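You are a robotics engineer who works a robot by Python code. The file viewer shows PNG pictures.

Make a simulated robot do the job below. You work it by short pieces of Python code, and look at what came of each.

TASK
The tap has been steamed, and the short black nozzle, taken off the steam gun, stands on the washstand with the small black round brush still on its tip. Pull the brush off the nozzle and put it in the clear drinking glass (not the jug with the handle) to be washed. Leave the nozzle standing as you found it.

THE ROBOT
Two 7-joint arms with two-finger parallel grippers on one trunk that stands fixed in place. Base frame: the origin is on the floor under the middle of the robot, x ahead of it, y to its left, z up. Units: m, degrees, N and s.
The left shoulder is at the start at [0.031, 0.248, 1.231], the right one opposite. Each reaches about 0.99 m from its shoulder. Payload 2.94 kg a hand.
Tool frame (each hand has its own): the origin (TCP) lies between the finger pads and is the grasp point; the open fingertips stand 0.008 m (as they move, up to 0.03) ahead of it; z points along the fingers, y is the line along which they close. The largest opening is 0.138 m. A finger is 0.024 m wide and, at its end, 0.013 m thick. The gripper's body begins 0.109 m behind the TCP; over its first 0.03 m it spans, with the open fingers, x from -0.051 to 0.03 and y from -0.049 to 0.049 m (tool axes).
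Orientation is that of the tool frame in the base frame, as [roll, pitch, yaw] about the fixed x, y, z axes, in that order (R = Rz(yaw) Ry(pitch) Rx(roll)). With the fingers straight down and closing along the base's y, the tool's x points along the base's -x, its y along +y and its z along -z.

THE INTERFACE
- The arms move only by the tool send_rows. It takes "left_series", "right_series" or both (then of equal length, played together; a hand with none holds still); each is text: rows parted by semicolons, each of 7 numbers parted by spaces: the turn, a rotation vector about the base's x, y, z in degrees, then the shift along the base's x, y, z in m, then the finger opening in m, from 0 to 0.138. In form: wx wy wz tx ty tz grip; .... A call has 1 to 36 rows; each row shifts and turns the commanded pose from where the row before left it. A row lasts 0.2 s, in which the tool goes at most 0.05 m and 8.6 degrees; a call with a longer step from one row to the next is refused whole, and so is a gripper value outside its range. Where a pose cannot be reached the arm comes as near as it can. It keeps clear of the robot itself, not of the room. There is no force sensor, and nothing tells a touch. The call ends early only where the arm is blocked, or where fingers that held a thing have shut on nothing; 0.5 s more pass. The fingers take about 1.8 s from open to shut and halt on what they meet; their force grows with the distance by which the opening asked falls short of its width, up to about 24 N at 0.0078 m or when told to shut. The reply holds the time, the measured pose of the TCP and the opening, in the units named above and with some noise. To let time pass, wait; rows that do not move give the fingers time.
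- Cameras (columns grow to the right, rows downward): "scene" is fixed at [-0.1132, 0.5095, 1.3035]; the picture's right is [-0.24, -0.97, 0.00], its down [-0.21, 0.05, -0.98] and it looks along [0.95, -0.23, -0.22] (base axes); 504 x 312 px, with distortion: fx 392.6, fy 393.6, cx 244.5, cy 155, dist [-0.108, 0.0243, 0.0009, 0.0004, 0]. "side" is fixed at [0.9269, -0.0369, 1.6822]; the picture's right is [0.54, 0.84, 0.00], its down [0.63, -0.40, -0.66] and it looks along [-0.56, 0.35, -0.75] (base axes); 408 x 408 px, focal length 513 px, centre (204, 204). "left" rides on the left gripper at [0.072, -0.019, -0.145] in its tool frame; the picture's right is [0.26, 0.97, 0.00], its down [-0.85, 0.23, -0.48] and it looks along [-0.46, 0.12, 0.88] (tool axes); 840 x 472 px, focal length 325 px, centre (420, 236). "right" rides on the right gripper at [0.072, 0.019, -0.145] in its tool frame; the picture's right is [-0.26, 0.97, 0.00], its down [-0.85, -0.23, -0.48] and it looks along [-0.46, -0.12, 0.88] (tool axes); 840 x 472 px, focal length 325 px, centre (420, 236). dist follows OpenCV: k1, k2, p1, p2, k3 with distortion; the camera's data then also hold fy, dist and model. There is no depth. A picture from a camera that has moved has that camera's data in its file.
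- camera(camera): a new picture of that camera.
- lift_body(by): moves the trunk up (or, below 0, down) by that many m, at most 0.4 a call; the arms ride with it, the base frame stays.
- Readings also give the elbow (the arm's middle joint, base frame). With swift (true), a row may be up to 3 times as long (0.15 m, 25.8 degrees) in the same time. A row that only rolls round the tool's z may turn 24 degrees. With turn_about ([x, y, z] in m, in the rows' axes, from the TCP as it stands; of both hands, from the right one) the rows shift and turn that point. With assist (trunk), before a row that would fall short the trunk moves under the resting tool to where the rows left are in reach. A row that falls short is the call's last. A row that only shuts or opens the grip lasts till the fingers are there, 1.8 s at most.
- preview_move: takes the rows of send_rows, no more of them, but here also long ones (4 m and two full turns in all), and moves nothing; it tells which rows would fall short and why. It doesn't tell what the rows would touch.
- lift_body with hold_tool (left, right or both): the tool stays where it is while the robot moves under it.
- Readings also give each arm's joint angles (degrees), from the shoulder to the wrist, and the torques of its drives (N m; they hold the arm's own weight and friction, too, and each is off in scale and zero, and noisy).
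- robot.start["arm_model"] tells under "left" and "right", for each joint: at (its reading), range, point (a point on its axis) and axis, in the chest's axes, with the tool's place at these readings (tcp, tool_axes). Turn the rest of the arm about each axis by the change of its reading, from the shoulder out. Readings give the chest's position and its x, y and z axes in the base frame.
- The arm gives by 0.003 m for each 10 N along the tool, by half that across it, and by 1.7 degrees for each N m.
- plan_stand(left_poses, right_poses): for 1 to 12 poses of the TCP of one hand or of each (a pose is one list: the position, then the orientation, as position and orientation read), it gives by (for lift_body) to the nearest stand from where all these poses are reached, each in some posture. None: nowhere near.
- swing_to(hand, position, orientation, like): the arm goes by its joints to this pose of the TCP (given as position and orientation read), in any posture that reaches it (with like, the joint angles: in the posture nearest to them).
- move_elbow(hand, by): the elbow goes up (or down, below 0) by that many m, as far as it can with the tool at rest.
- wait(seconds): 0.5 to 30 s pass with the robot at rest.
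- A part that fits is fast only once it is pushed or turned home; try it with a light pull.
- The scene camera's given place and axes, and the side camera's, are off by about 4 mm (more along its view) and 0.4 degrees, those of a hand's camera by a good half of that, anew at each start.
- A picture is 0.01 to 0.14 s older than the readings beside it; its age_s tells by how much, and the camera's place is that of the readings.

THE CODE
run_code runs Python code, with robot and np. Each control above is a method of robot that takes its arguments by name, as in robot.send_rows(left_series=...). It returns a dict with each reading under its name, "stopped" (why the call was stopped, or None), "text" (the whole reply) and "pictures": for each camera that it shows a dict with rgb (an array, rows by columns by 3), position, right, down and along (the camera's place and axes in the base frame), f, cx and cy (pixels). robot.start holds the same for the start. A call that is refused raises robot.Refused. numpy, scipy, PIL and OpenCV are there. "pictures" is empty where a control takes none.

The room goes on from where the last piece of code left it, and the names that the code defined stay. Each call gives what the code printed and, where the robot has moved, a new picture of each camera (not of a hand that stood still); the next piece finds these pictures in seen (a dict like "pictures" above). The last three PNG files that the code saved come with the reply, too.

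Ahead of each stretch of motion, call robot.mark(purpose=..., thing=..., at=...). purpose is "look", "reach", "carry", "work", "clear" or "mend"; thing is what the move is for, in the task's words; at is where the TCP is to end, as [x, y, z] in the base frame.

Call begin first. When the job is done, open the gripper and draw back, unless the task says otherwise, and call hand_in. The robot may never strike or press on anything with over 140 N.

Request:
begin()

```text
The code runs in /workdir/runs/start0.
time_s: 0.0
left_position: [0.4972, 0.5006, 1.2288]
left_orientation: [-180.0, 0.0, -179.9]
left_width: 0.1379
left_joint angles: [-24.1, 132.6, 35.5, 91.4, 129.1, -89.9, 17.4]
left_joint torques: [15.55, 12.48, 9.04, -7.03, -0.98, 0.14, -0.11]
left_elbow: [0.1397, 0.521, 1.4722]
right_position: [0.5731, -0.0343, 1.1601]
right_orientation: [180.0, -0.1, 179.9]
right_width: 0.1381
right_joint angles: [101.7, 41.1, -70.0, 74.3, -78.0, 100.7, -123.7]
right_joint torques: [19.74, 7.83, 8.56, -1.48, 1.26, 0.21, 0.12]
right_elbow: [0.414, -0.3343, 1.349]
trunk travel left (down, up): [-0.4, 0.334]
chest position: [0.0201, -0.0001, 1.23]
chest axes: [[0.9984, 0.0, -0.0564], [0.0, 1.0, -0.0003], [0.0564, 0.0003, 0.9984]]
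at 0 s; pictures: scene, right, left, side
```

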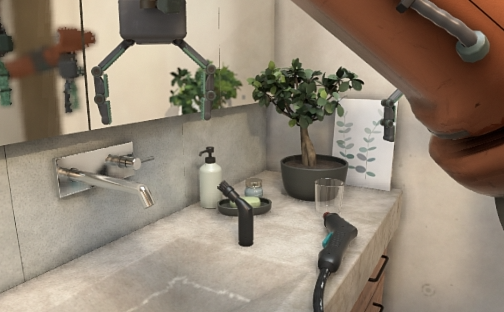

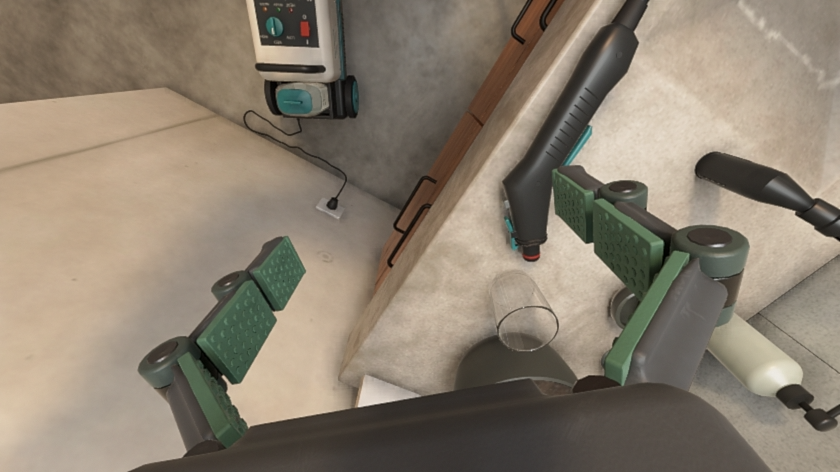

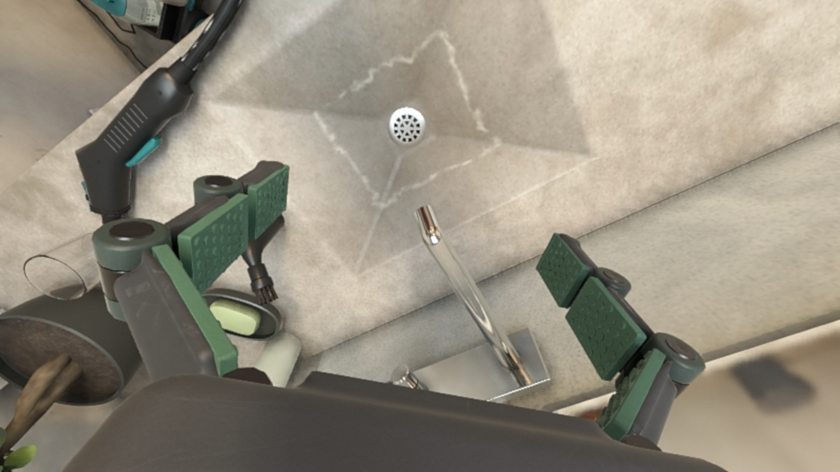

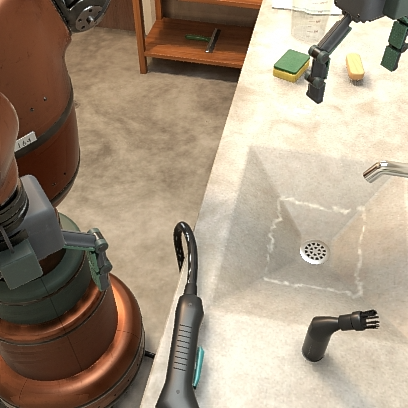

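```python
from PIL import Image
import cv2
S=robot.start
print(S.keys())
for k,p in S['pictures'].items():
    print(k,{a:(b if a!='rgb' else b.shape) for a,b in p.items()})
def crop(p,box,s,name):
    im=Image.fromarray(p['rgb']).crop(box)
    im=im.resize((im.width*s,im.height*s),Image.BICUBIC); im.save(name)
P=S['pictures']
crop(P['scene'],(180,130,380,270),6,'a.png')
crop(P['side'],(285,285,405,375),9,'b.png')
crop(P['right'],(660,120,840,280),6,'c.png')
print(S['arm_model'])
```

```text
dict_keys(['stopped', 'text', 'time_s', 'left_position', 'left_orientation', 'left_width', 'left_joint angles', 'left_joint torques', 'left_elbow', 'right_position', 'right_orientation', 'right_width', 'right_joint angles', 'right_joint torques', 'right_elbow', 'trunk travel left (down, up)', 'chest position', 'chest axes', 'pictures', 'arm_model'])
scene {'position': array([-0.1132,  0.5095,  1.3035]), 'right': array([-0.2367, -0.9716,  0.    ]), 'down': array([-0.2125,  0.0518, -0.9758]), 'along': array([ 0.9481, -0.231 , -0.2187]), 'f': 392.6, 'cx': 244.5, 'cy': 155.0, 'fy': 393.6, 'dist': array([-0.108 ,  0.0243,  0.0009,  0.0004,  0.    ]), 'model': 'radial', 'age_s': 0.027, 'rgb': (312, 504, 3)}
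right {'position': array([ 0.5023, -0.0145,  1.3072]), 'right': array([ 2.609e-01,  9.654e-01, -1.000e-04]), 'down': array([ 0.8486, -0.2292,  0.4769]), 'along': array([ 0.4604, -0.1245, -0.879 ]), 'f': 325.2, 'cx': 420.0, 'cy': 236.0, 'age_s': 0.04, 'rgb': (472, 840, 3)}
left {'position': array([0.4264, 0.4826, 1.3749]), 'right': array([-0.262 ,  0.9651,  0.0012]), 'down': array([0.8494, 0.23  , 0.4751]), 'along': array([ 0.4582,  0.1256, -0.8799]), 'f': 325.2, 'cx': 420.0, 'cy': 236.0, 'age_s': 0.028, 'rgb': (472, 840, 3)}
side {'position': array([ 0.9269, -0.0369,  1.6822]), 'right': array([0.5366, 0.8438, 0.    ]), 'down': array([ 0.6337, -0.4029, -0.6604]), 'along': array([-0.5573,  0.3544, -0.7509]), 'f': 513.0, 'cx': 204.0, 'cy': 204.0, 'age_s': 0.03, 'rgb': (408, 408, 3)}
{'left': {'at': [-24.05, 132.6, 35.54, 91.37, 129.09, -89.92, 17.44], 'range': [[-66.0, 170.0], [-23.0, 147.0], [-147.0, 147.0], [2.0, 144.0], [-164.0, 164.0], [-115.0, 115.0], [-172.0, 172.0]], 'point': [[0.0196, 0.1746, 0.0002], [0.0107, 0.248, 0.002], [0.0303, 0.3319, 0.0741], [0.1064, 0.5187, 0.2443], [0.218, 0.509, 0.2705], [0.4615, 0.5011, 0.284], [0.4646, 0.5011, 0.229]], 'axis': [[0.0001, -0.9553, -0.2958], [0.9133, 0.1206, -0.389], [-0.1747, -0.747, -0.6415], [0.2315, 0.6021, -0.7641], [-0.9526, 0.2997, -0.0524], [-0.2992, -0.954, -0.0172], [-0.0565, -0.0003, 0.9984]], 'slides': [False, False, False, False, False, False, False], 'tcp': [0.476, 0.5012, 0.0274], 'tool_axes': [[-0.9984, 0.0, -0.0565], [-0.0001, 1.0, 0.0003], [0.0565, 0.0003, -0.9984]]}, 'right': {'at': [101.72, 41.06, -69.95, 74.29, -77.98, 100.68, -123.68], 'range': [[-66.0, 170.0], [-23.0, 147.0], [-147.0, 147.0], [2.0, 144.0], [-164.0, 164.0], [-115.0, 115.0], [-172.0, 172.0]], 'point': [[0.0196, -0.1753, 0.0001], [0.041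, -0.2414, 0.0252], [0.1415, -0.2787, 0.0586], [0.3858, -0.3358, 0.141], [0.4695, -0.2635, 0.1727], [0.5405, -0.0351, 0.2205], [0.5435, -0.035, 0.1656]], 'axis': [[-0.0001, -0.9554, 0.2953], [0.2035, -0.2891, -0.9354], [0.8953, -0.3317, 0.2973], [-0.327, -0.0362, 0.9443], [0.5336, 0.8177, 0.2161], [-0.831, 0.5544, -0.046], [0.0558, 0.0008, -0.9984]], 'slides': [False, False, False, False, False, False, False], 'tcp': [0.5548, -0.0349, -0.0361], 'tool_axes': [[-0.9984, -0.0001, -0.0558], [-0.0002, 1.0, 0.0008], [0.0558, 0.0008, -0.9984]]}}
at 0 s; pictures: a.png, b.png, c.png
```

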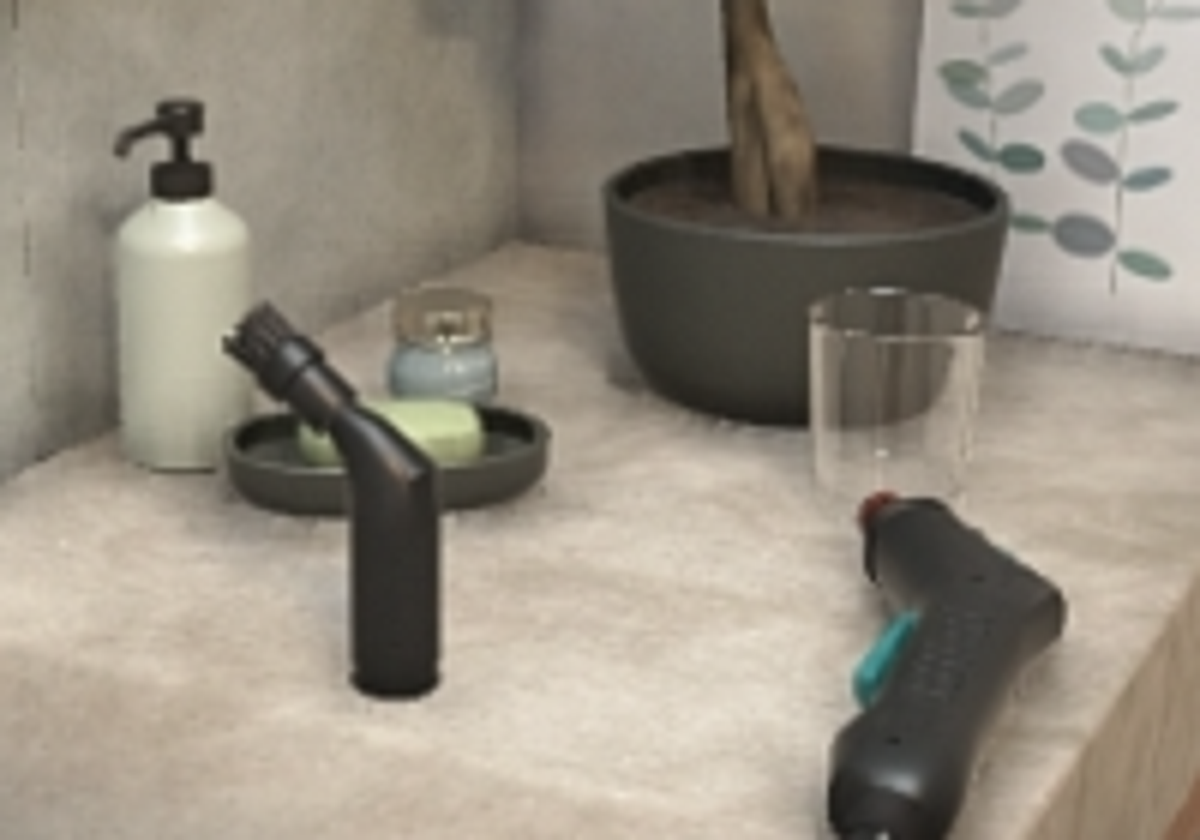

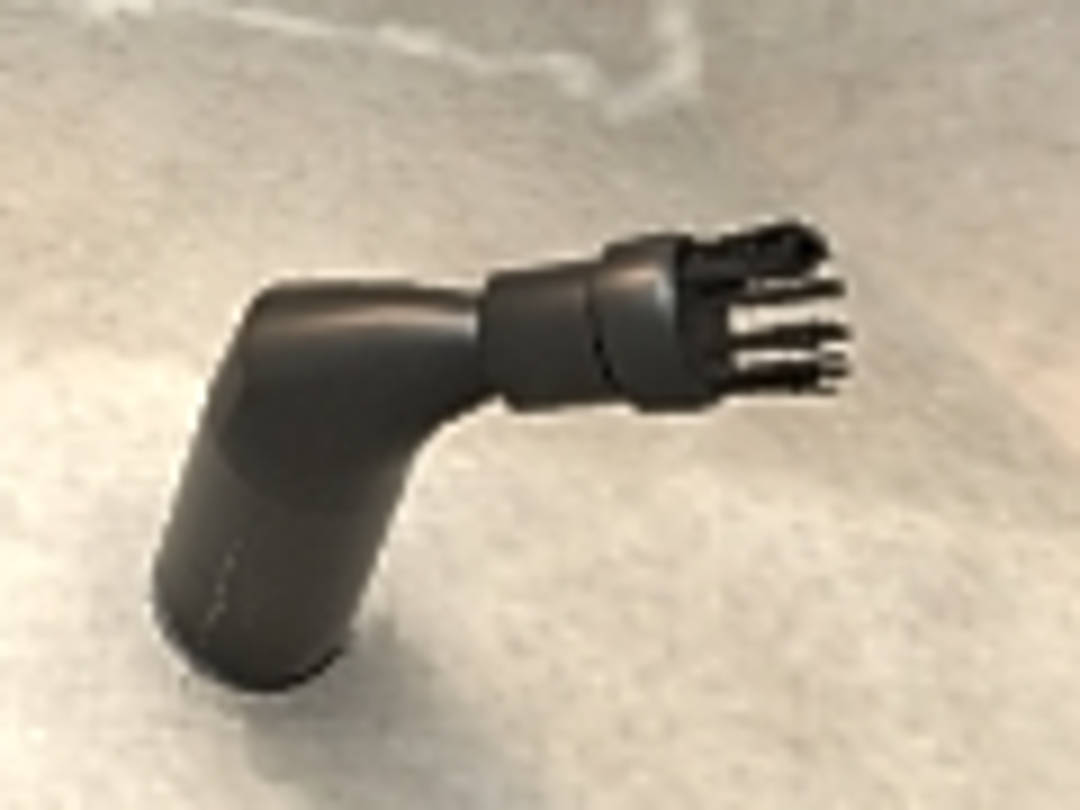

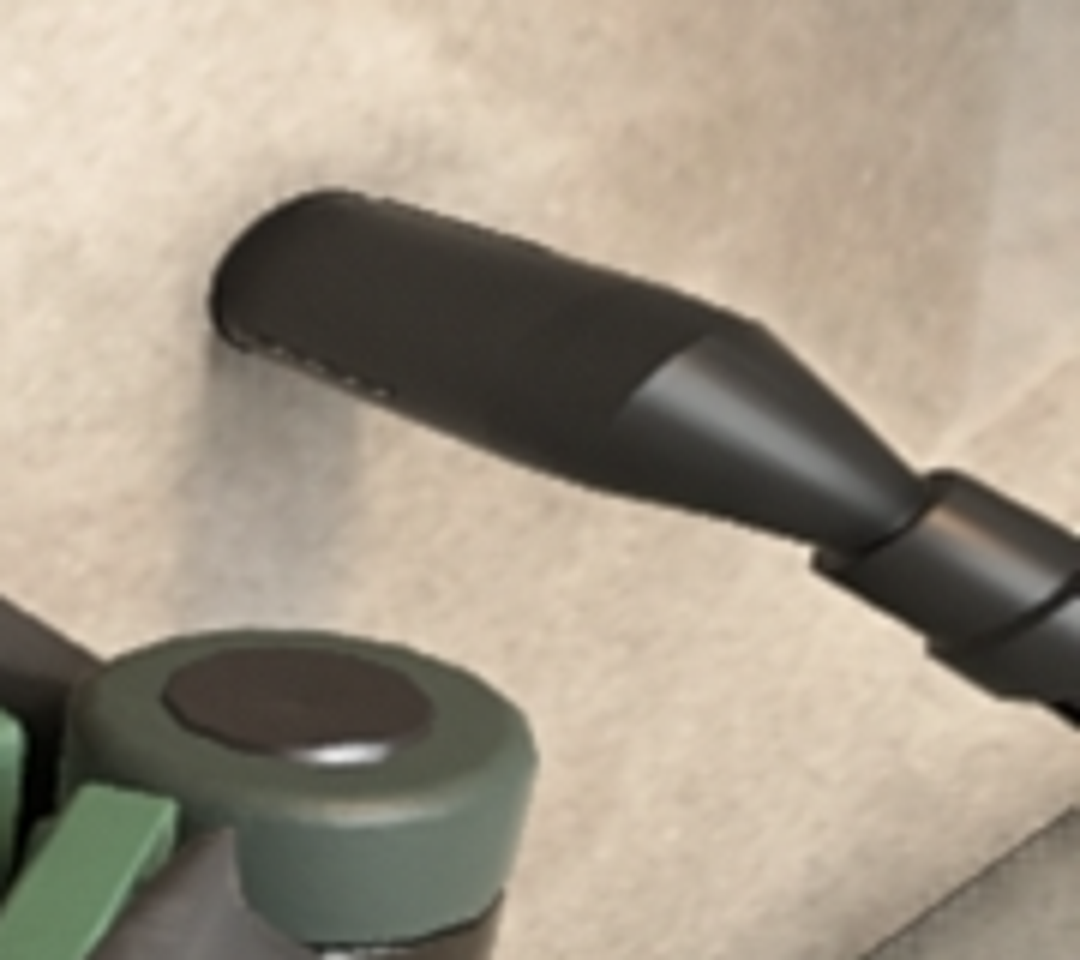

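```python
def ray(p,u,v):
    if 'dist' in p:
        K=np.array([[p['f'],0,p['cx']],[0,p['fy'],p['cy']],[0,0,1]])
        x,y=cv2.undistortPoints(np.array([[[u,v]]],float),K,np.array(p['dist'])).ravel()
    else:
        x,y=(u-p['cx'])/p['f'],(v-p['cy'])/p['f']
    d=p['right']*x+p['down']*y+p['along']
    return np.array(p['position']),d/np.linalg.norm(d)
def proj(p,X):
    X=np.atleast_2d(X)-p['position']
    c=np.stack([X@p['right'],X@p['down'],X@p['along']],1)
    if 'dist' in p:
        K=np.array([[p['f'],0,p['cx']],[0,p['fy'],p['cy']],[0,0,1]])
        return cv2.projectPoints(c,np.zeros(3),np.zeros(3),K,np.array(p['dist']))[0].reshape(-1,2)
    return np.stack([p['cx']+p['f']*c[:,0]/c[:,2],p['cy']+p['f']*c[:,1]/c[:,2]],1)
def tri(obs):
    A=np.zeros((3,3));b=np.zeros(3);R=[]
    for p,u,v in obs:
        o,d=ray(p,u,v);M=np.eye(3)-np.outer(d,d);A+=M;b+=M@o;R.append((o,M))
    X=np.linalg.solve(A,b)
    return X,[round(float(np.linalg.norm(M@(X-o))),4) for o,M in R]
def onz(p,u,v,z):
    o,d=ray(p,u,v);return o+d*(z-o[2])/d[2]
np.set_printoptions(precision=4,suppress=True)
crop(P['left'],(205,195,325,345),7,'a.png')
crop(P['right'],(460,230,600,400),6,'b.png')
crop(P['left'],(0,200,160,340),6,'c.png')
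sc=lambda x,y:(P['scene'],180+x/6-.5,130+y/6-.5)
sd=lambda x,y:(P['side'],285+x/9-.5,285+y/9-.5)
rr=lambda x,y:(P['right'],660+x/6-.5,120+y/6-.5)
print('base',tri([sc(395,680),sd(255,605),rr(305,275)]))
print('knee',tri([sc(392,470),sd(335,365),rr(650,390)]))
print('brush start',tri([sc(333,408),sd(505,340),rr(880,520)]))
print('brush end',tri([sc(247,325),sd(825,305)]))
```

```text
base (array([0.7108, 0.3078, 0.9038]), [0.0012, 0.0006, 0.0007])
knee (array([0.7087, 0.3077, 0.9876]), [0.0029, 0.0022, 0.0046])
brush start (array([0.7275, 0.3256, 1.0089]), [0.0022, 0.0006, 0.002])
brush end (array([0.7574, 0.3555, 1.0374]), [0.0007, 0.0007])
at 0 s; pictures: a.png, b.png, c.png
```

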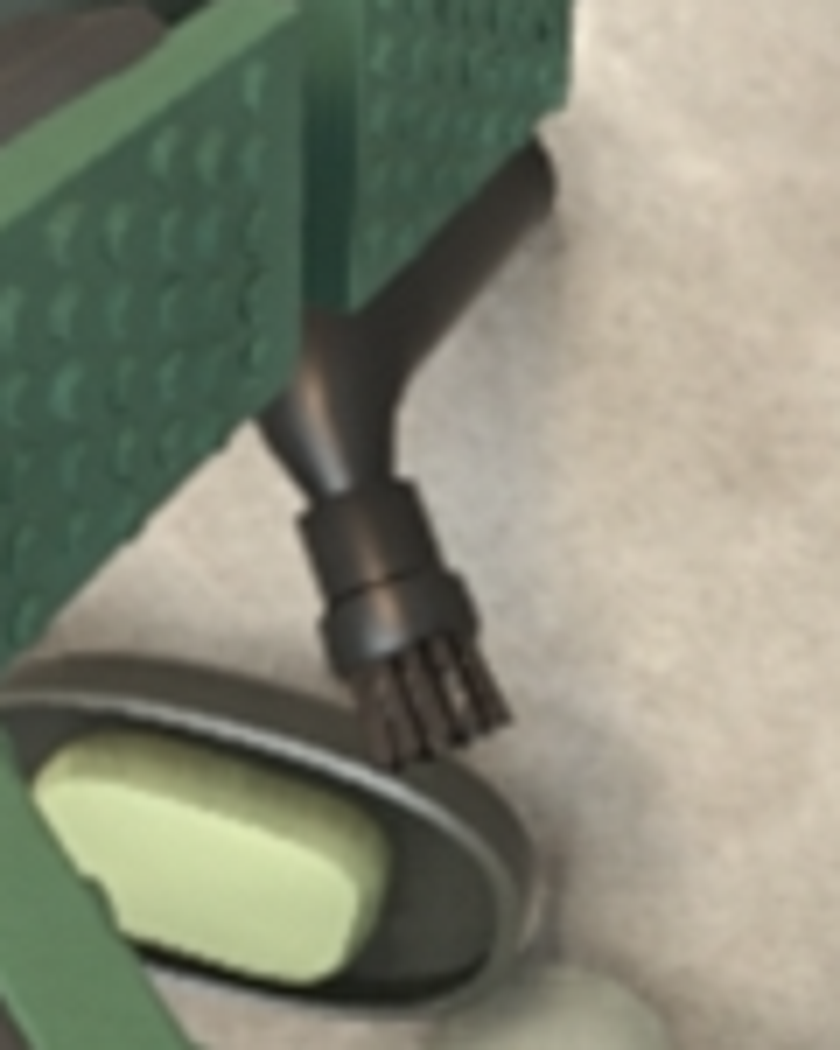

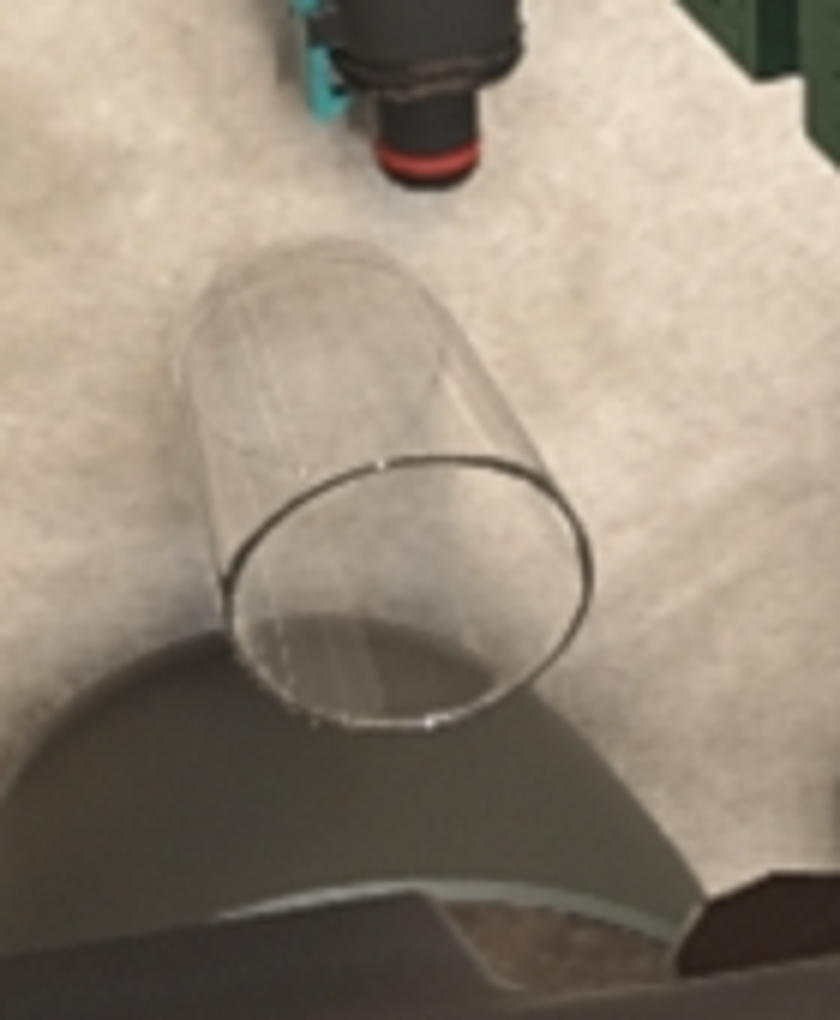

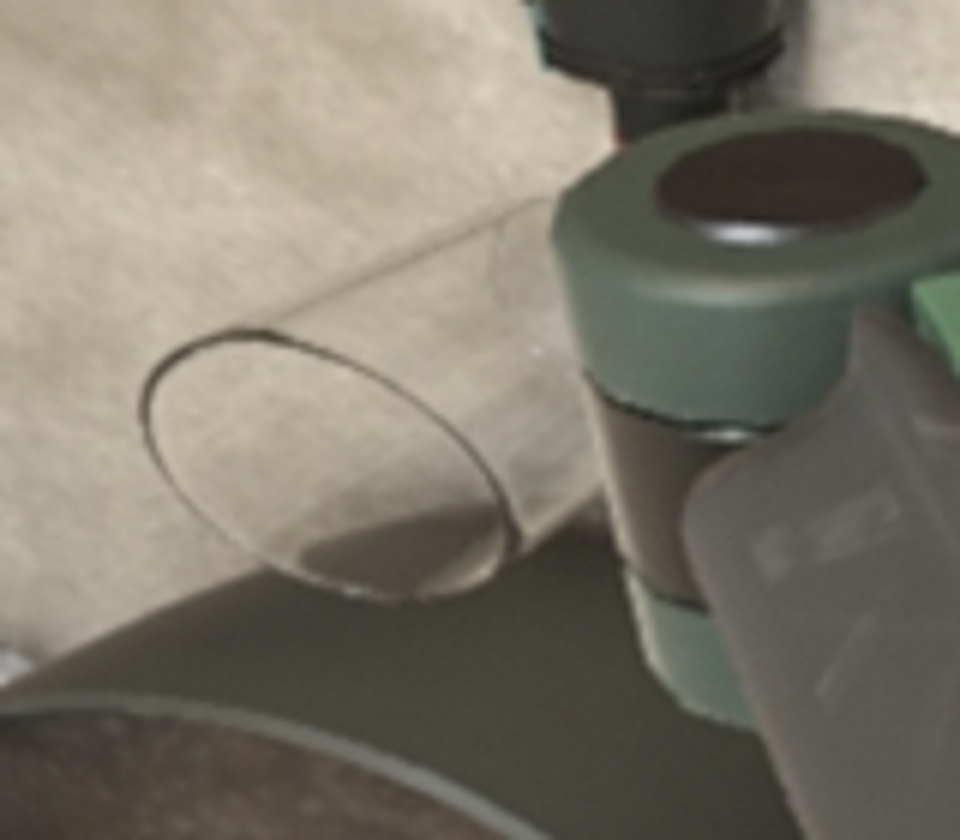

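```python
ll=lambda x,y:(P['left'],205+x/7-.5,195+y/7-.5)
print('brush start',tri([sc(333,408),sd(505,340),rr(880,520),ll(358,500)]))
print('head start',tri([sc(300,378),sd(625,325),ll(392,595)]))
print('brush end',tri([sc(247,325),sd(825,305),ll(445,740)]))
g=tri([sc(895,313),(P['right'],460+410/6-.5,230+592/6-.5),(P['left'],330/6-.5,200+466/6-.5)]);print('glass rim',g)
print('glass base',onz(P['right'],460+312/6-.5,230+355/6-.5,0.903))
print('rim l/r',onz(P['right'],460+226/6,230+605/6,g[0][2]),onz(P['right'],460+592/6,230+575/6,g[0][2]))
print('dispenser top',tri([sc(180,105),(P['right'],820,417)]))
print('dispenser base',onz(*sc(185,455),0.903))
print('soap',tri([sc(392,425),ll(210,850)]))
print('tap tip',tri([(P['scene'],149,205),(P['left'],422,208),(P['side'],367,179)]))
print('tap root',tri([(P['scene'],70,175),(P['left'],524,378)]))
print('drain',tri([(P['side'],314,251),(P['left'],406,125)]))
print('wall foot',onz(P['scene'],0,292,0.903),onz(P['scene'],195,203,0.903),onz(*sc(520,240),0.903),onz(P['left'],835,125,0.903),onz(P['left'],330,350,0.903))
print('front edge',onz(P['side'],262,0,0.903),onz(P['side'],142,405,0.903),onz(P['right'],340,378,0.903))
print('gun tip',tri([sc(878,505),(P['right'],531,257)]))
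print('gun knee',tri([sc(1060,600),(P['right'],503,181),(P['left'],77,151)]))
print('gun tail',tri([(P['scene'],325,270),(P['right'],622,30),(P['left'],178,75),(P['side'],190,298)]))
print('pot',tri([sc(806,195),(P['left'],45,360)]))
Image.fromarray(P['scene']['rgb']).resize((1512,936),Image.BICUBIC).save('a.png')
Image.fromarray(P['side']['rgb']).resize((1224,1224),Image.BICUBIC).save('b.png')
Image.fromarray(P['left']['rgb']).resize((1680,944),Image.BICUBIC).save('c.png')
```

```text
brush start (array([0.7265, 0.3278, 1.0063]), [0.0045, 0.0009, 0.0026, 0.0055])
head start (array([0.7366, 0.3401, 1.0174]), [0.0038, 0.0014, 0.0041])
brush end (array([0.7551, 0.358 , 1.0345]), [0.0042, 0.0017, 0.0043])
glass rim (array([0.8329, 0.0421, 0.9934]), [0.0045, 0.0019, 0.0059])
glass base [0.8407 0.041  0.903 ]
rim l/r [0.8289 0.0021 0.9934] [0.8408 0.0795 0.9934]
dispenser top (array([0.9829, 0.3446, 1.0759]), [0.0038, 0.0038])
dispenser base [0.9837 0.3469 0.903 ]
soap (array([0.8901, 0.2687, 0.9422]), [0.0048, 0.0048])
tap tip (array([0.562 , 0.5197, 1.062 ]), [0.0043, 0.005, 0.0039])
tap root (array([0.7299, 0.691 , 1.0937]), [0.012, 0.012])
drain (array([0.5216, 0.4866, 0.8282]), [0.0015, 0.0015])
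wall foot [0.5989 0.8062 0.903 ] [1.0147 0.3889 0.903 ] [1.345  0.0649 0.903 ] [0.3511 1.0625 0.903 ] [0.9742 0.4424 0.903 ]
front edge [-0.2678  0.9366  0.903 ] [0.6384 0.0361 0.903 ] [ 0.9644 -0.293   0.903 ]
gun tip (array([0.7739, 0.0719, 0.9284]), [0.002, 0.002])
gun knee (array([0.6561, 0.0514, 0.927 ]), [0.0047, 0.0028, 0.005])
gun tail (array([0.5263, 0.1905, 0.915 ]), [0.0005, 0.0043, 0.0039, 0.0009])
pot (array([0.9811, 0.0221, 1.017 ]), [0.0004, 0.0004])
at 0 s; pictures: a.png, b.png, c.png
```

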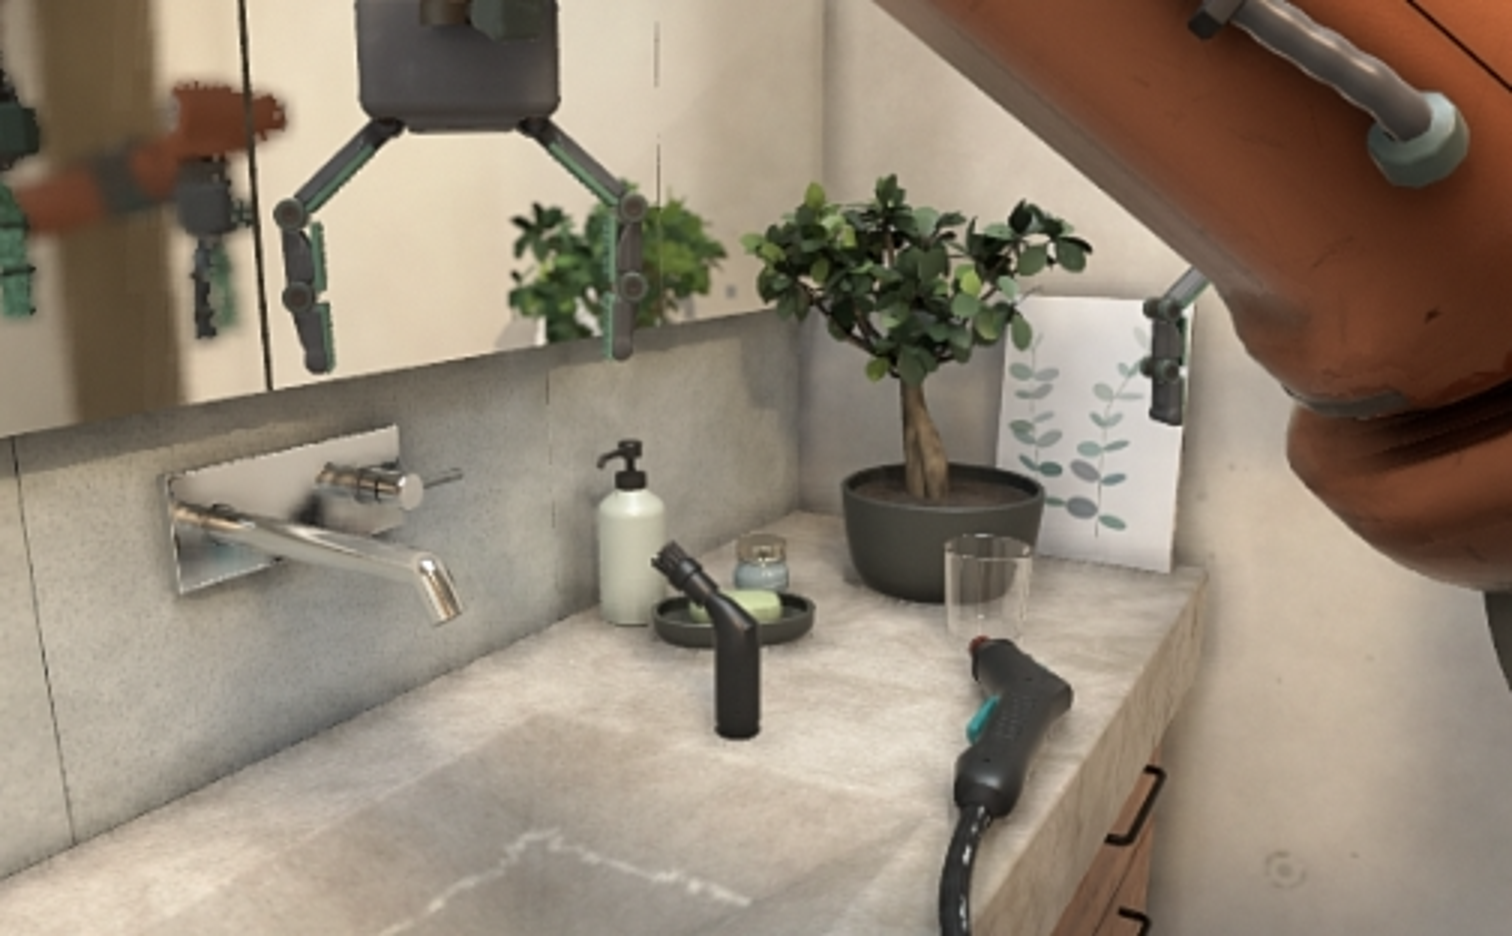

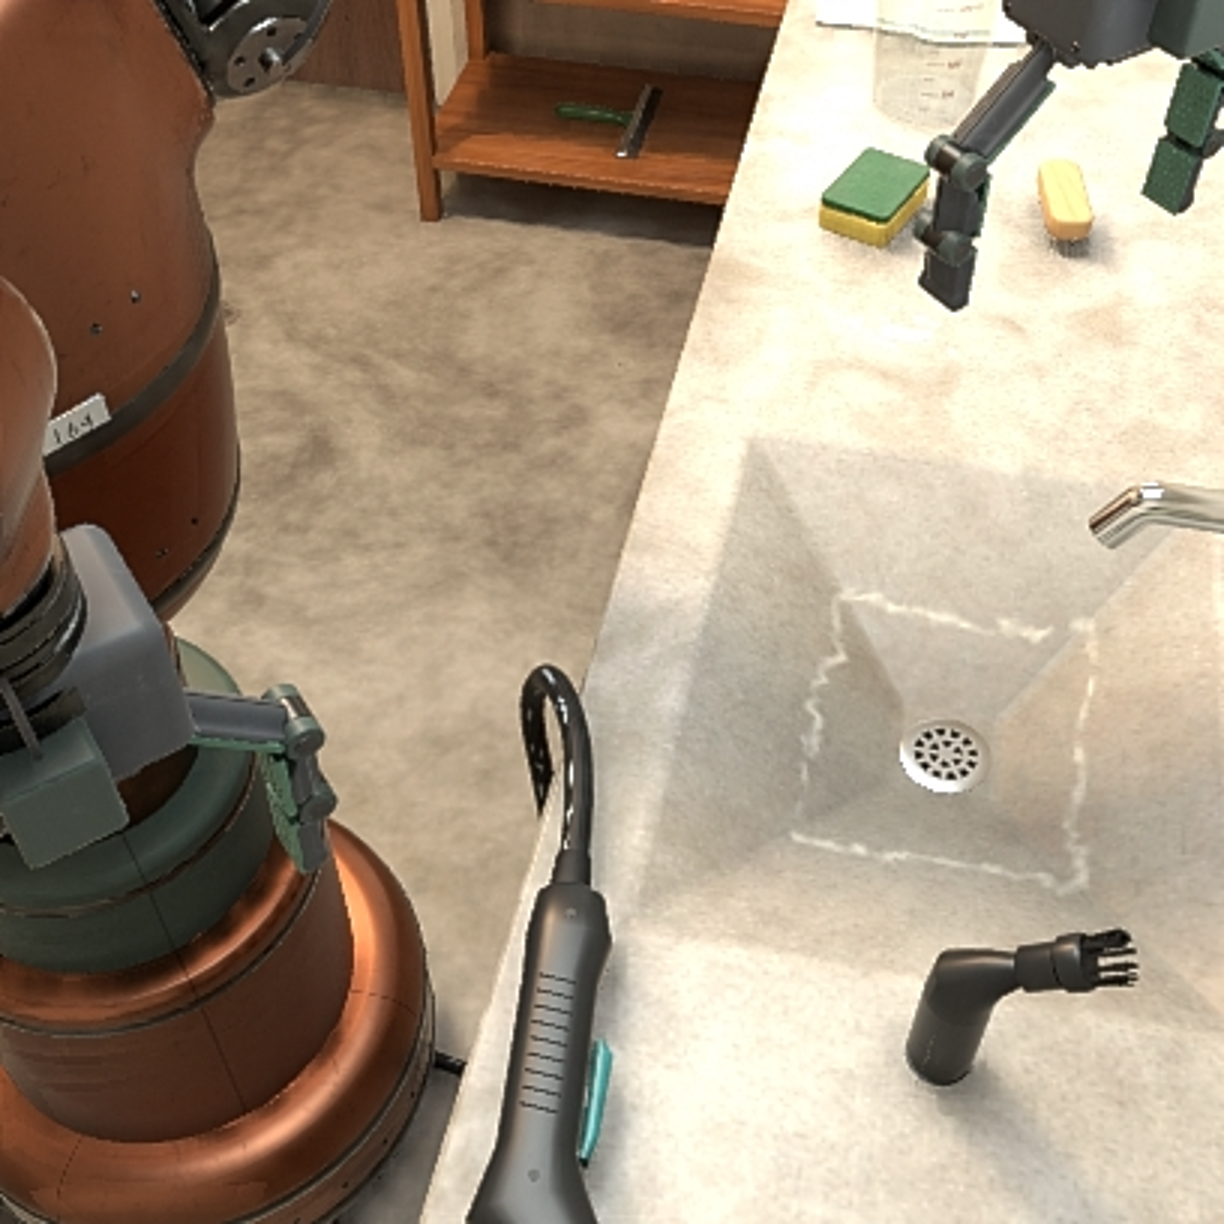

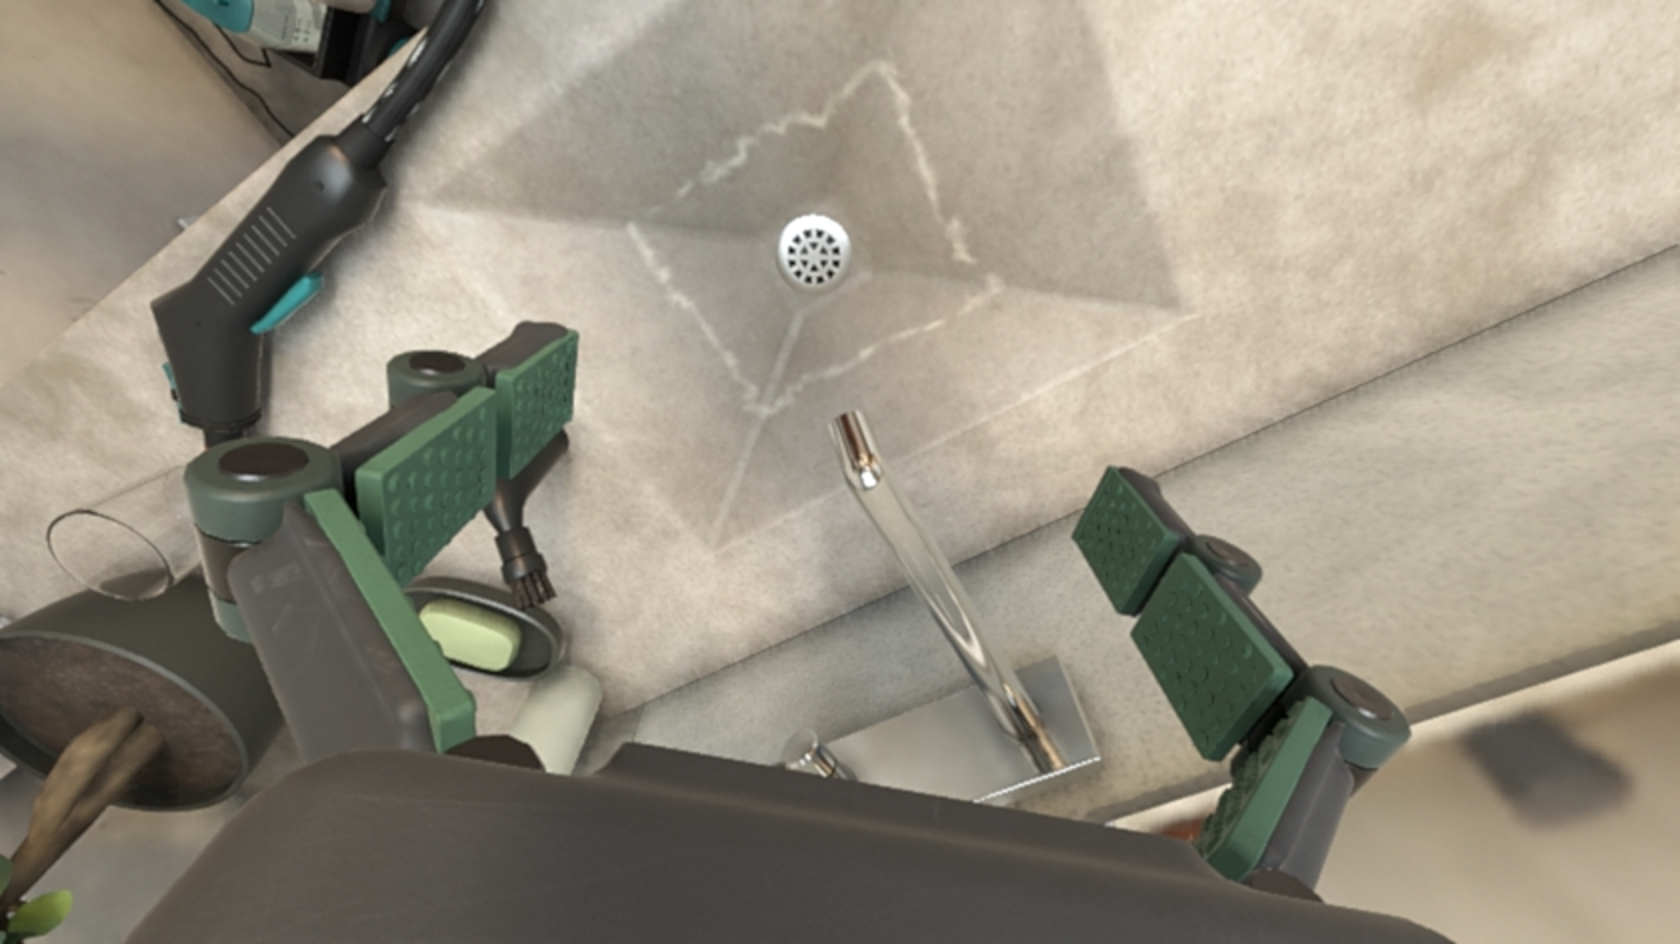

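```python
A_=np.array([1,1,0])/2**.5;B_=np.array([-1,1,0])/2**.5;Z_=np.array([0,0,1.])
ab=lambda X:np.array([X@A_,X@B_,X[2]])
def ona(p,u,v,a):
    o,d=ray(p,u,v);return o+d*(a-o@A_)/(d@A_)
for a in (0.85,0.87,0.9,0.93,0.96,0.994):
    print(a,[round(ona(P['scene'],u/3,v/3,a)[2],3) for u,v in((0,437),(270,390),(770,310))],[round(ona(P['left'],u/2,v/2,a)[2],3) for u,v in((1110,825),(1680,637),(1420,720))],[round(ona(P['left'],u/2,v/2,a)[2],3) for u,v in((1680,612),(1410,700))], ab(ona(P['scene'],824/3,100/3,a)))
print(ab(np.array([1.345,0.0649,0.9])))
print('lever',ab(tri([(P['scene'],410/3,492/3),(P['left'],800/2,748/2)])[0]))
imgs={}
for c in ('scene','side','left','right'):
    imgs[c]=np.mean([robot.camera(camera=c)['pictures'][c]['rgb'].astype(float) for i in range(3)],0)
Q={c:dict(P[c],rgb=imgs[c].astype(np.uint8)) for c in imgs}
crop(Q['scene'],(160,45,380,175),6,'a.png')
crop(Q['scene'],(80,0,230,135),7,'b.png')
crop(Q['left'],(0,290,180,472),5,'c.png')
```

```text
0.85 [np.float64(1.2), np.float64(1.2), np.float64(1.2)] [np.float64(1.25), np.float64(1.249), np.float64(1.249)] [np.float64(1.243), np.float64(1.243)] [ 0.85   -0.6754  1.407 ]
0.87 [np.float64(1.196), np.float64(1.196), np.float64(1.196)] [np.float64(1.238), np.float64(1.237), np.float64(1.237)] [np.float64(1.23), np.float64(1.23)] [ 0.87   -0.7146  1.4106]
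0.9 [np.float64(1.191), np.float64(1.191), np.float64(1.191)] [np.float64(1.22), np.float64(1.219), np.float64(1.218)] [np.float64(1.211), np.float64(1.211)] [ 0.9    -0.7733  1.4161]
0.93 [np.float64(1.185), np.float64(1.186), np.float64(1.185)] [np.float64(1.202), np.float64(1.201), np.float64(1.2)] [np.float64(1.192), np.float64(1.192)] [ 0.93   -0.8321  1.4215]
0.96 [np.float64(1.18), np.float64(1.18), np.float64(1.18)] [np.float64(1.184), np.float64(1.182), np.float64(1.182)] [np.float64(1.173), np.float64(1.172)] [ 0.96   -0.8908  1.427 ]
0.994 [np.float64(1.173), np.float64(1.174), np.float64(1.173)] [np.float64(1.164), np.float64(1.162), np.float64(1.161)] [np.float64(1.151), np.float64(1.151)] [ 0.994  -0.9574  1.4332]
[ 0.9969 -0.9052  0.9   ]
lever [ 0.9332 -0.1592  1.0927]
at 0 s; pictures: a.png, b.png, c.png
```

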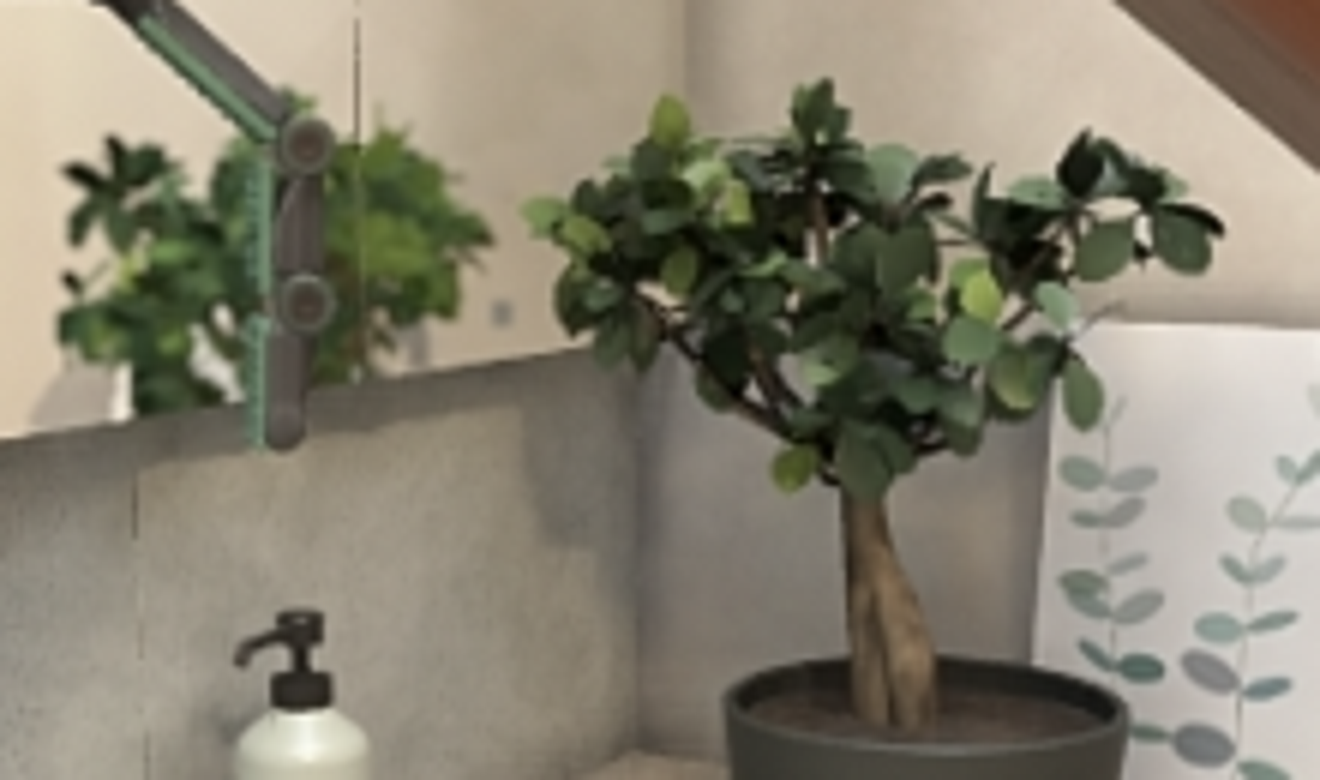

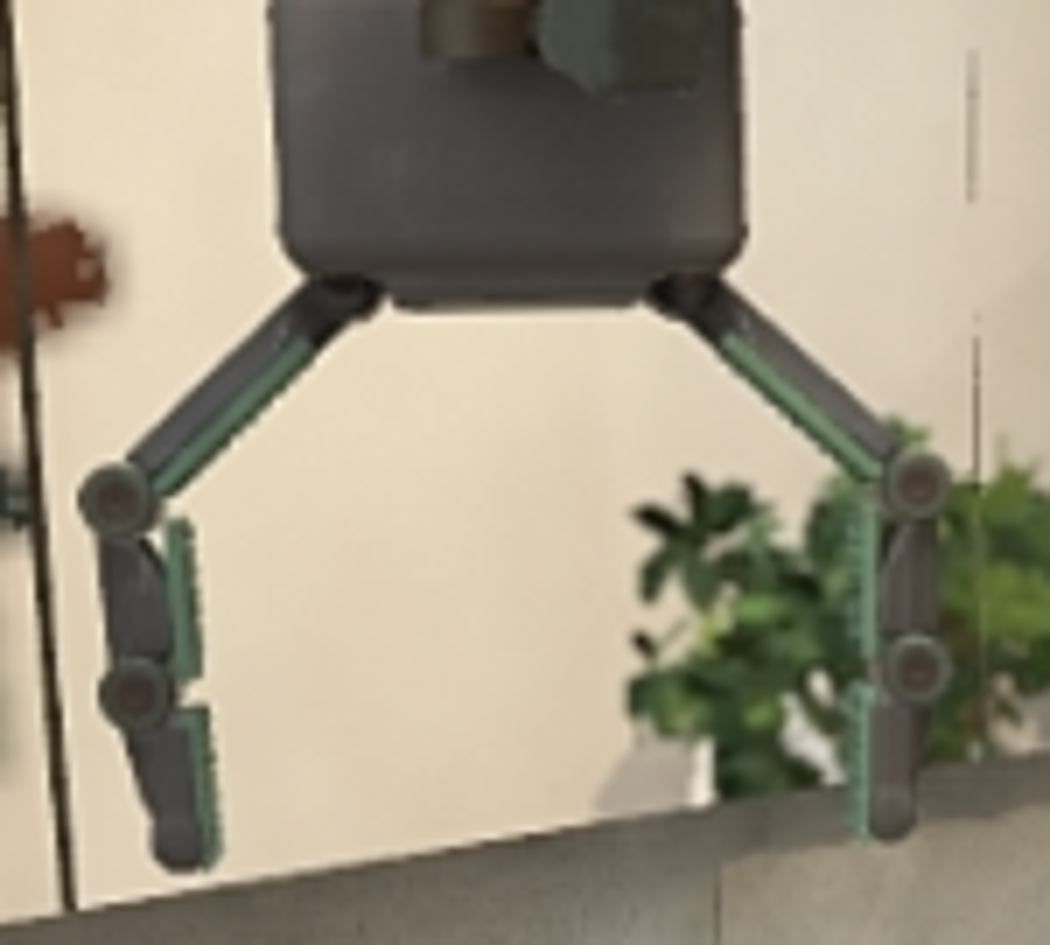

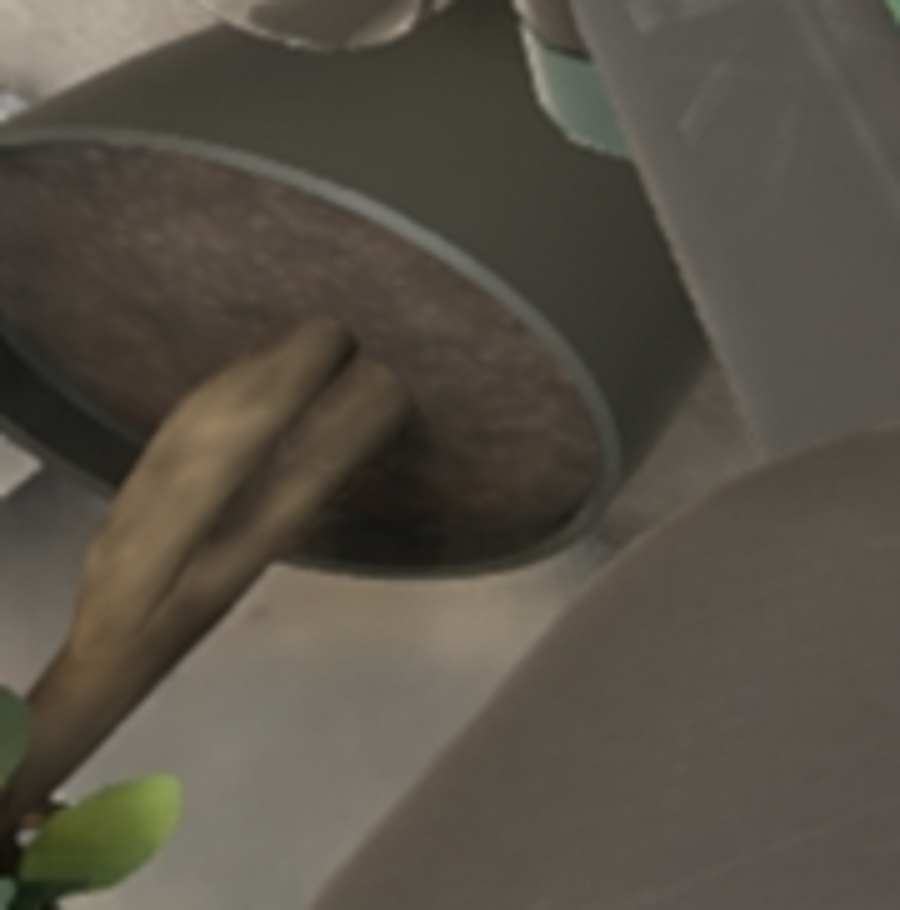

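```python
from scipy.spatial.transform import Rotation as Rot
def ori(az,t):
    h=np.array([np.cos(np.radians(az)),np.sin(np.radians(az)),0]);t=np.radians(t)
    z=np.sin(t)*h-np.cos(t)*Z_;y=np.cross(Z_,h);x=np.cross(y,z)
    return Rot.from_matrix(np.stack([x,y,z],1))
eul=lambda R:[float(v) for v in R.as_euler('xyz',degrees=True)]
pose=lambda p,R:[float(v) for v in p]+eul(R)
ax=np.cos(np.radians(35))*A_+np.sin(np.radians(35))*Z_
head=np.array([0.742,0.343,1.022])
for t0 in (0,5,10):
  for r in (0,20,35):
    R=Rot.from_rotvec(-ax*np.radians(r))*ori(45,t0)
    z=R.as_matrix()[:,2];p=head-0.02*z
    o=robot.plan_stand(left_poses=[pose(p,R),pose(p+0.04*ax,R)])
    print(t0,r,ab(z),o['text'][:200])
for t in (15,20,25,30):
    R=ori(-14,t);z=R.as_matrix()[:,2];p=np.array([0.836,0.042,0.98])-0.02*z
    print('glass',t,robot.plan_stand(left_poses=[pose(p,R),pose(p+0.06*Z_,R)])['text'][:200])
for az in (45,55):
  for t in (55,60,65):
    R=ori(az,t);z=R.as_matrix()[:,2];p=np.array([0.71,0.308,0.967])-0.012*z
    print('right',az,t,robot.plan_stand(right_poses=[pose(p,R)])['text'][:200])
```

```text
0 0 [ 0.  0. -1.] by: None
0 20 [-0.0283 -0.2802 -0.9595] by: None
0 35 [-0.085  -0.4698 -0.8786] by: -0.1
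5 0 [ 0.0872  0.     -0.9962] by: None
5 20 [ 0.0572 -0.2962 -0.9534] by: -0.1
5 35 [-0.0027 -0.4967 -0.8679] by: -0.1
10 0 [ 0.1736 -0.     -0.9848] by: None
10 20 [ 0.1423 -0.31   -0.94  ] by: -0.1
10 35 [ 0.0796 -0.5198 -0.8505] by: -0.1
glass 15 by: None
glass 20 by: None
glass 25 by: None
glass 30 by: -0.2
right 45 55 by: -0.2
right 45 60 by: -0.2
right 45 65 by: -0.1
right 55 55 by: -0.3
right 55 60 by: -0.2
right 55 65 by: -0.2
at 0 s; pictures: scene, side
```

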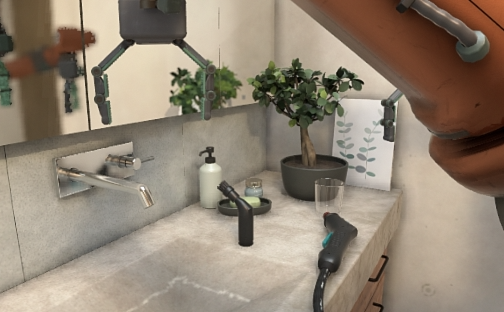

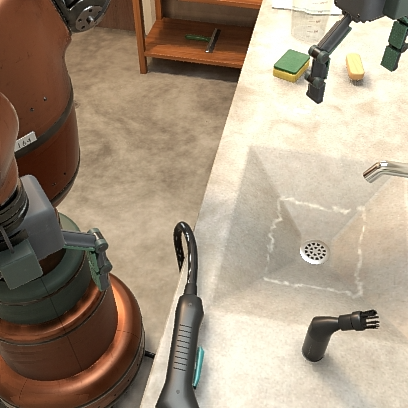

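```python
from scipy.optimize import least_squares
AM=S['arm_model']
def fk(side,q,st):
    m=AM[side];R=np.eye(3);t=np.zeros(3);pts=[]
    for i in range(7):
        p=np.array(m['point'][i]);a=np.array(m['axis'][i]);a=a/np.linalg.norm(a)
        pts.append(R@p+t)
        Ri=Rot.from_rotvec(a*np.radians(q[i]-m['at'][i])).as_matrix()
        t=R@(p-Ri@p)+t;R=R@Ri
    C=np.array(st['chest axes']).T;c=np.array(st['chest position'])
    T=np.array(m['tool_axes']).T
    return C@(R@np.array(m['tcp'])+t)+c, C@R@T, np.array(pts)@C.T+c
for s in ('left','right'):
    p,R,pts=fk(s,S[s+'_joint angles'],S);print(p,R,pts,sep='\n')
    q=list(S[s+'_joint angles'])
    for e in (2,10,20,30,40,60):
        q[3]=e;pts=fk(s,q,S)[2];print(e,np.linalg.norm(pts[5]-pts[1]))
def cur(st,s): return np.array(st[s+'_position']),Rot.from_euler('xyz',st[s+'_orientation'],degrees=True)
def row(p0,R0,p1,R1,g):
    w=(R1*R0.inv()).as_rotvec(degrees=True);d=np.array(p1)-p0
    return ' '.join('%.4f'%v for v in w)+' '+' '.join('%.5f'%v for v in d)+' %.4f'%g
for az in (35,45):
  for t in (55,60,65,70):
    R=ori(az,t);z=R.as_matrix()[:,2];p=np.array([0.71,0.308,0.967])-0.012*z
    print('right',az,t,robot.preview_move(right_series=row(*cur(S,'right'),p,R,0.07))['text'])
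for t0,r in ((0,35),(0,50),(10,20),(10,35),(20,20)):
    R=Rot.from_rotvec(-ax*np.radians(r))*ori(45,t0)
    z=R.as_matrix()[:,2];p=head-0.02*z
    print('left',t0,r,robot.preview_move(left_series=row(*cur(S,'left'),p,R,0.07)+';'+row(p,R,p+0.04*ax,R,0.07))['text'])
```

```text
[0.4967 0.5012 1.2297]
[[-1.      0.0003 -0.0013]
 [ 0.0004  1.     -0.    ]
 [ 0.0013 -0.     -1.    ]]
[[0.0397 0.1745 1.229 ]
 [0.0309 0.2479 1.2313]
 [0.0546 0.3318 1.3022]
 [0.1402 0.5187 1.4677]
 [0.2532 0.509  1.4873]
 [0.497  0.5012 1.4867]
 [0.4969 0.5012 1.4316]]
2 0.7248645120064645
10 0.7303101519248497
20 0.7321321820429624
30 0.7284041803831695
40 0.7191548518878242
60 0.6844194110317594
[ 0.5721 -0.0357  1.1623]
[[-0.9999  0.0004 -0.0009]
 [ 0.0004  1.     -0.0007]
 [ 0.0009 -0.0007 -0.9999]]
[[ 0.0397 -0.1754  1.229 ]
 [ 0.0625 -0.2415  1.2529]
 [ 0.1647 -0.2789  1.2806]
 [ 0.4132 -0.3361  1.349 ]
 [ 0.4986 -0.2639  1.3758]
 [ 0.5724 -0.0355  1.4193]
 [ 0.5723 -0.0355  1.3643]]
2 0.7228345627525695
10 0.7199671205077104
20 0.7114632998861944
30 0.6975560322877339
40 0.6783517985782235
60 0.6246806782600852
right 35 55 every row is in reach
right 35 60 every row is in reach
right 35 65 every row is in reach
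right 35 70 every row is in reach
right 45 55 every row is in reach
right 45 60 every row is in reach
right 45 65 every row is in reach
right 45 70 every row is in reach
left 0 35 left hand would fall short: row 1, 2 (row 1: joint 1, 2 at its end (1 is at the shoulder); short by 0.09 m and 9.0 degrees; another posture of the arm reaches the last pose; with assist the robot looks for a place from which the rows are in reach)
left 0 50 left hand would fall short: row 1, 2 (row 1: joint 1, 2 at its end (1 is at the shoulder); short by 0.08 m and 10.0 degrees; another posture of the arm reaches the last pose; with assist the robot looks for a place from which the rows are in reach)
left 10 20 left hand would fall short: row 1, 2 (row 1: joint 1, 2 at its end (1 is at the shoulder); short by 0.074 m and 9.0 degrees; another posture of the arm reaches the last pose; with assist the robot looks for a place from which the rows are in reach)
left 10 35 left hand would fall short: row 1, 2 (row 1: joint 1, 2 at its end (1 is at the shoulder); short by 0.035 m and 4.0 degrees; another posture of the arm reaches the last pose; with assist the robot looks for a place from which the rows are in reach)
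left 20 20 left hand would fall short: row 1, 2 (row 1: joint 1, 2 at its end (1 is at the shoulder); short by 0.039 m and 5.0 degrees; another posture of the arm reaches the last pose; with assist the robot looks for a place from which the rows are in reach)
at 0 s; pictures: scene, side
```

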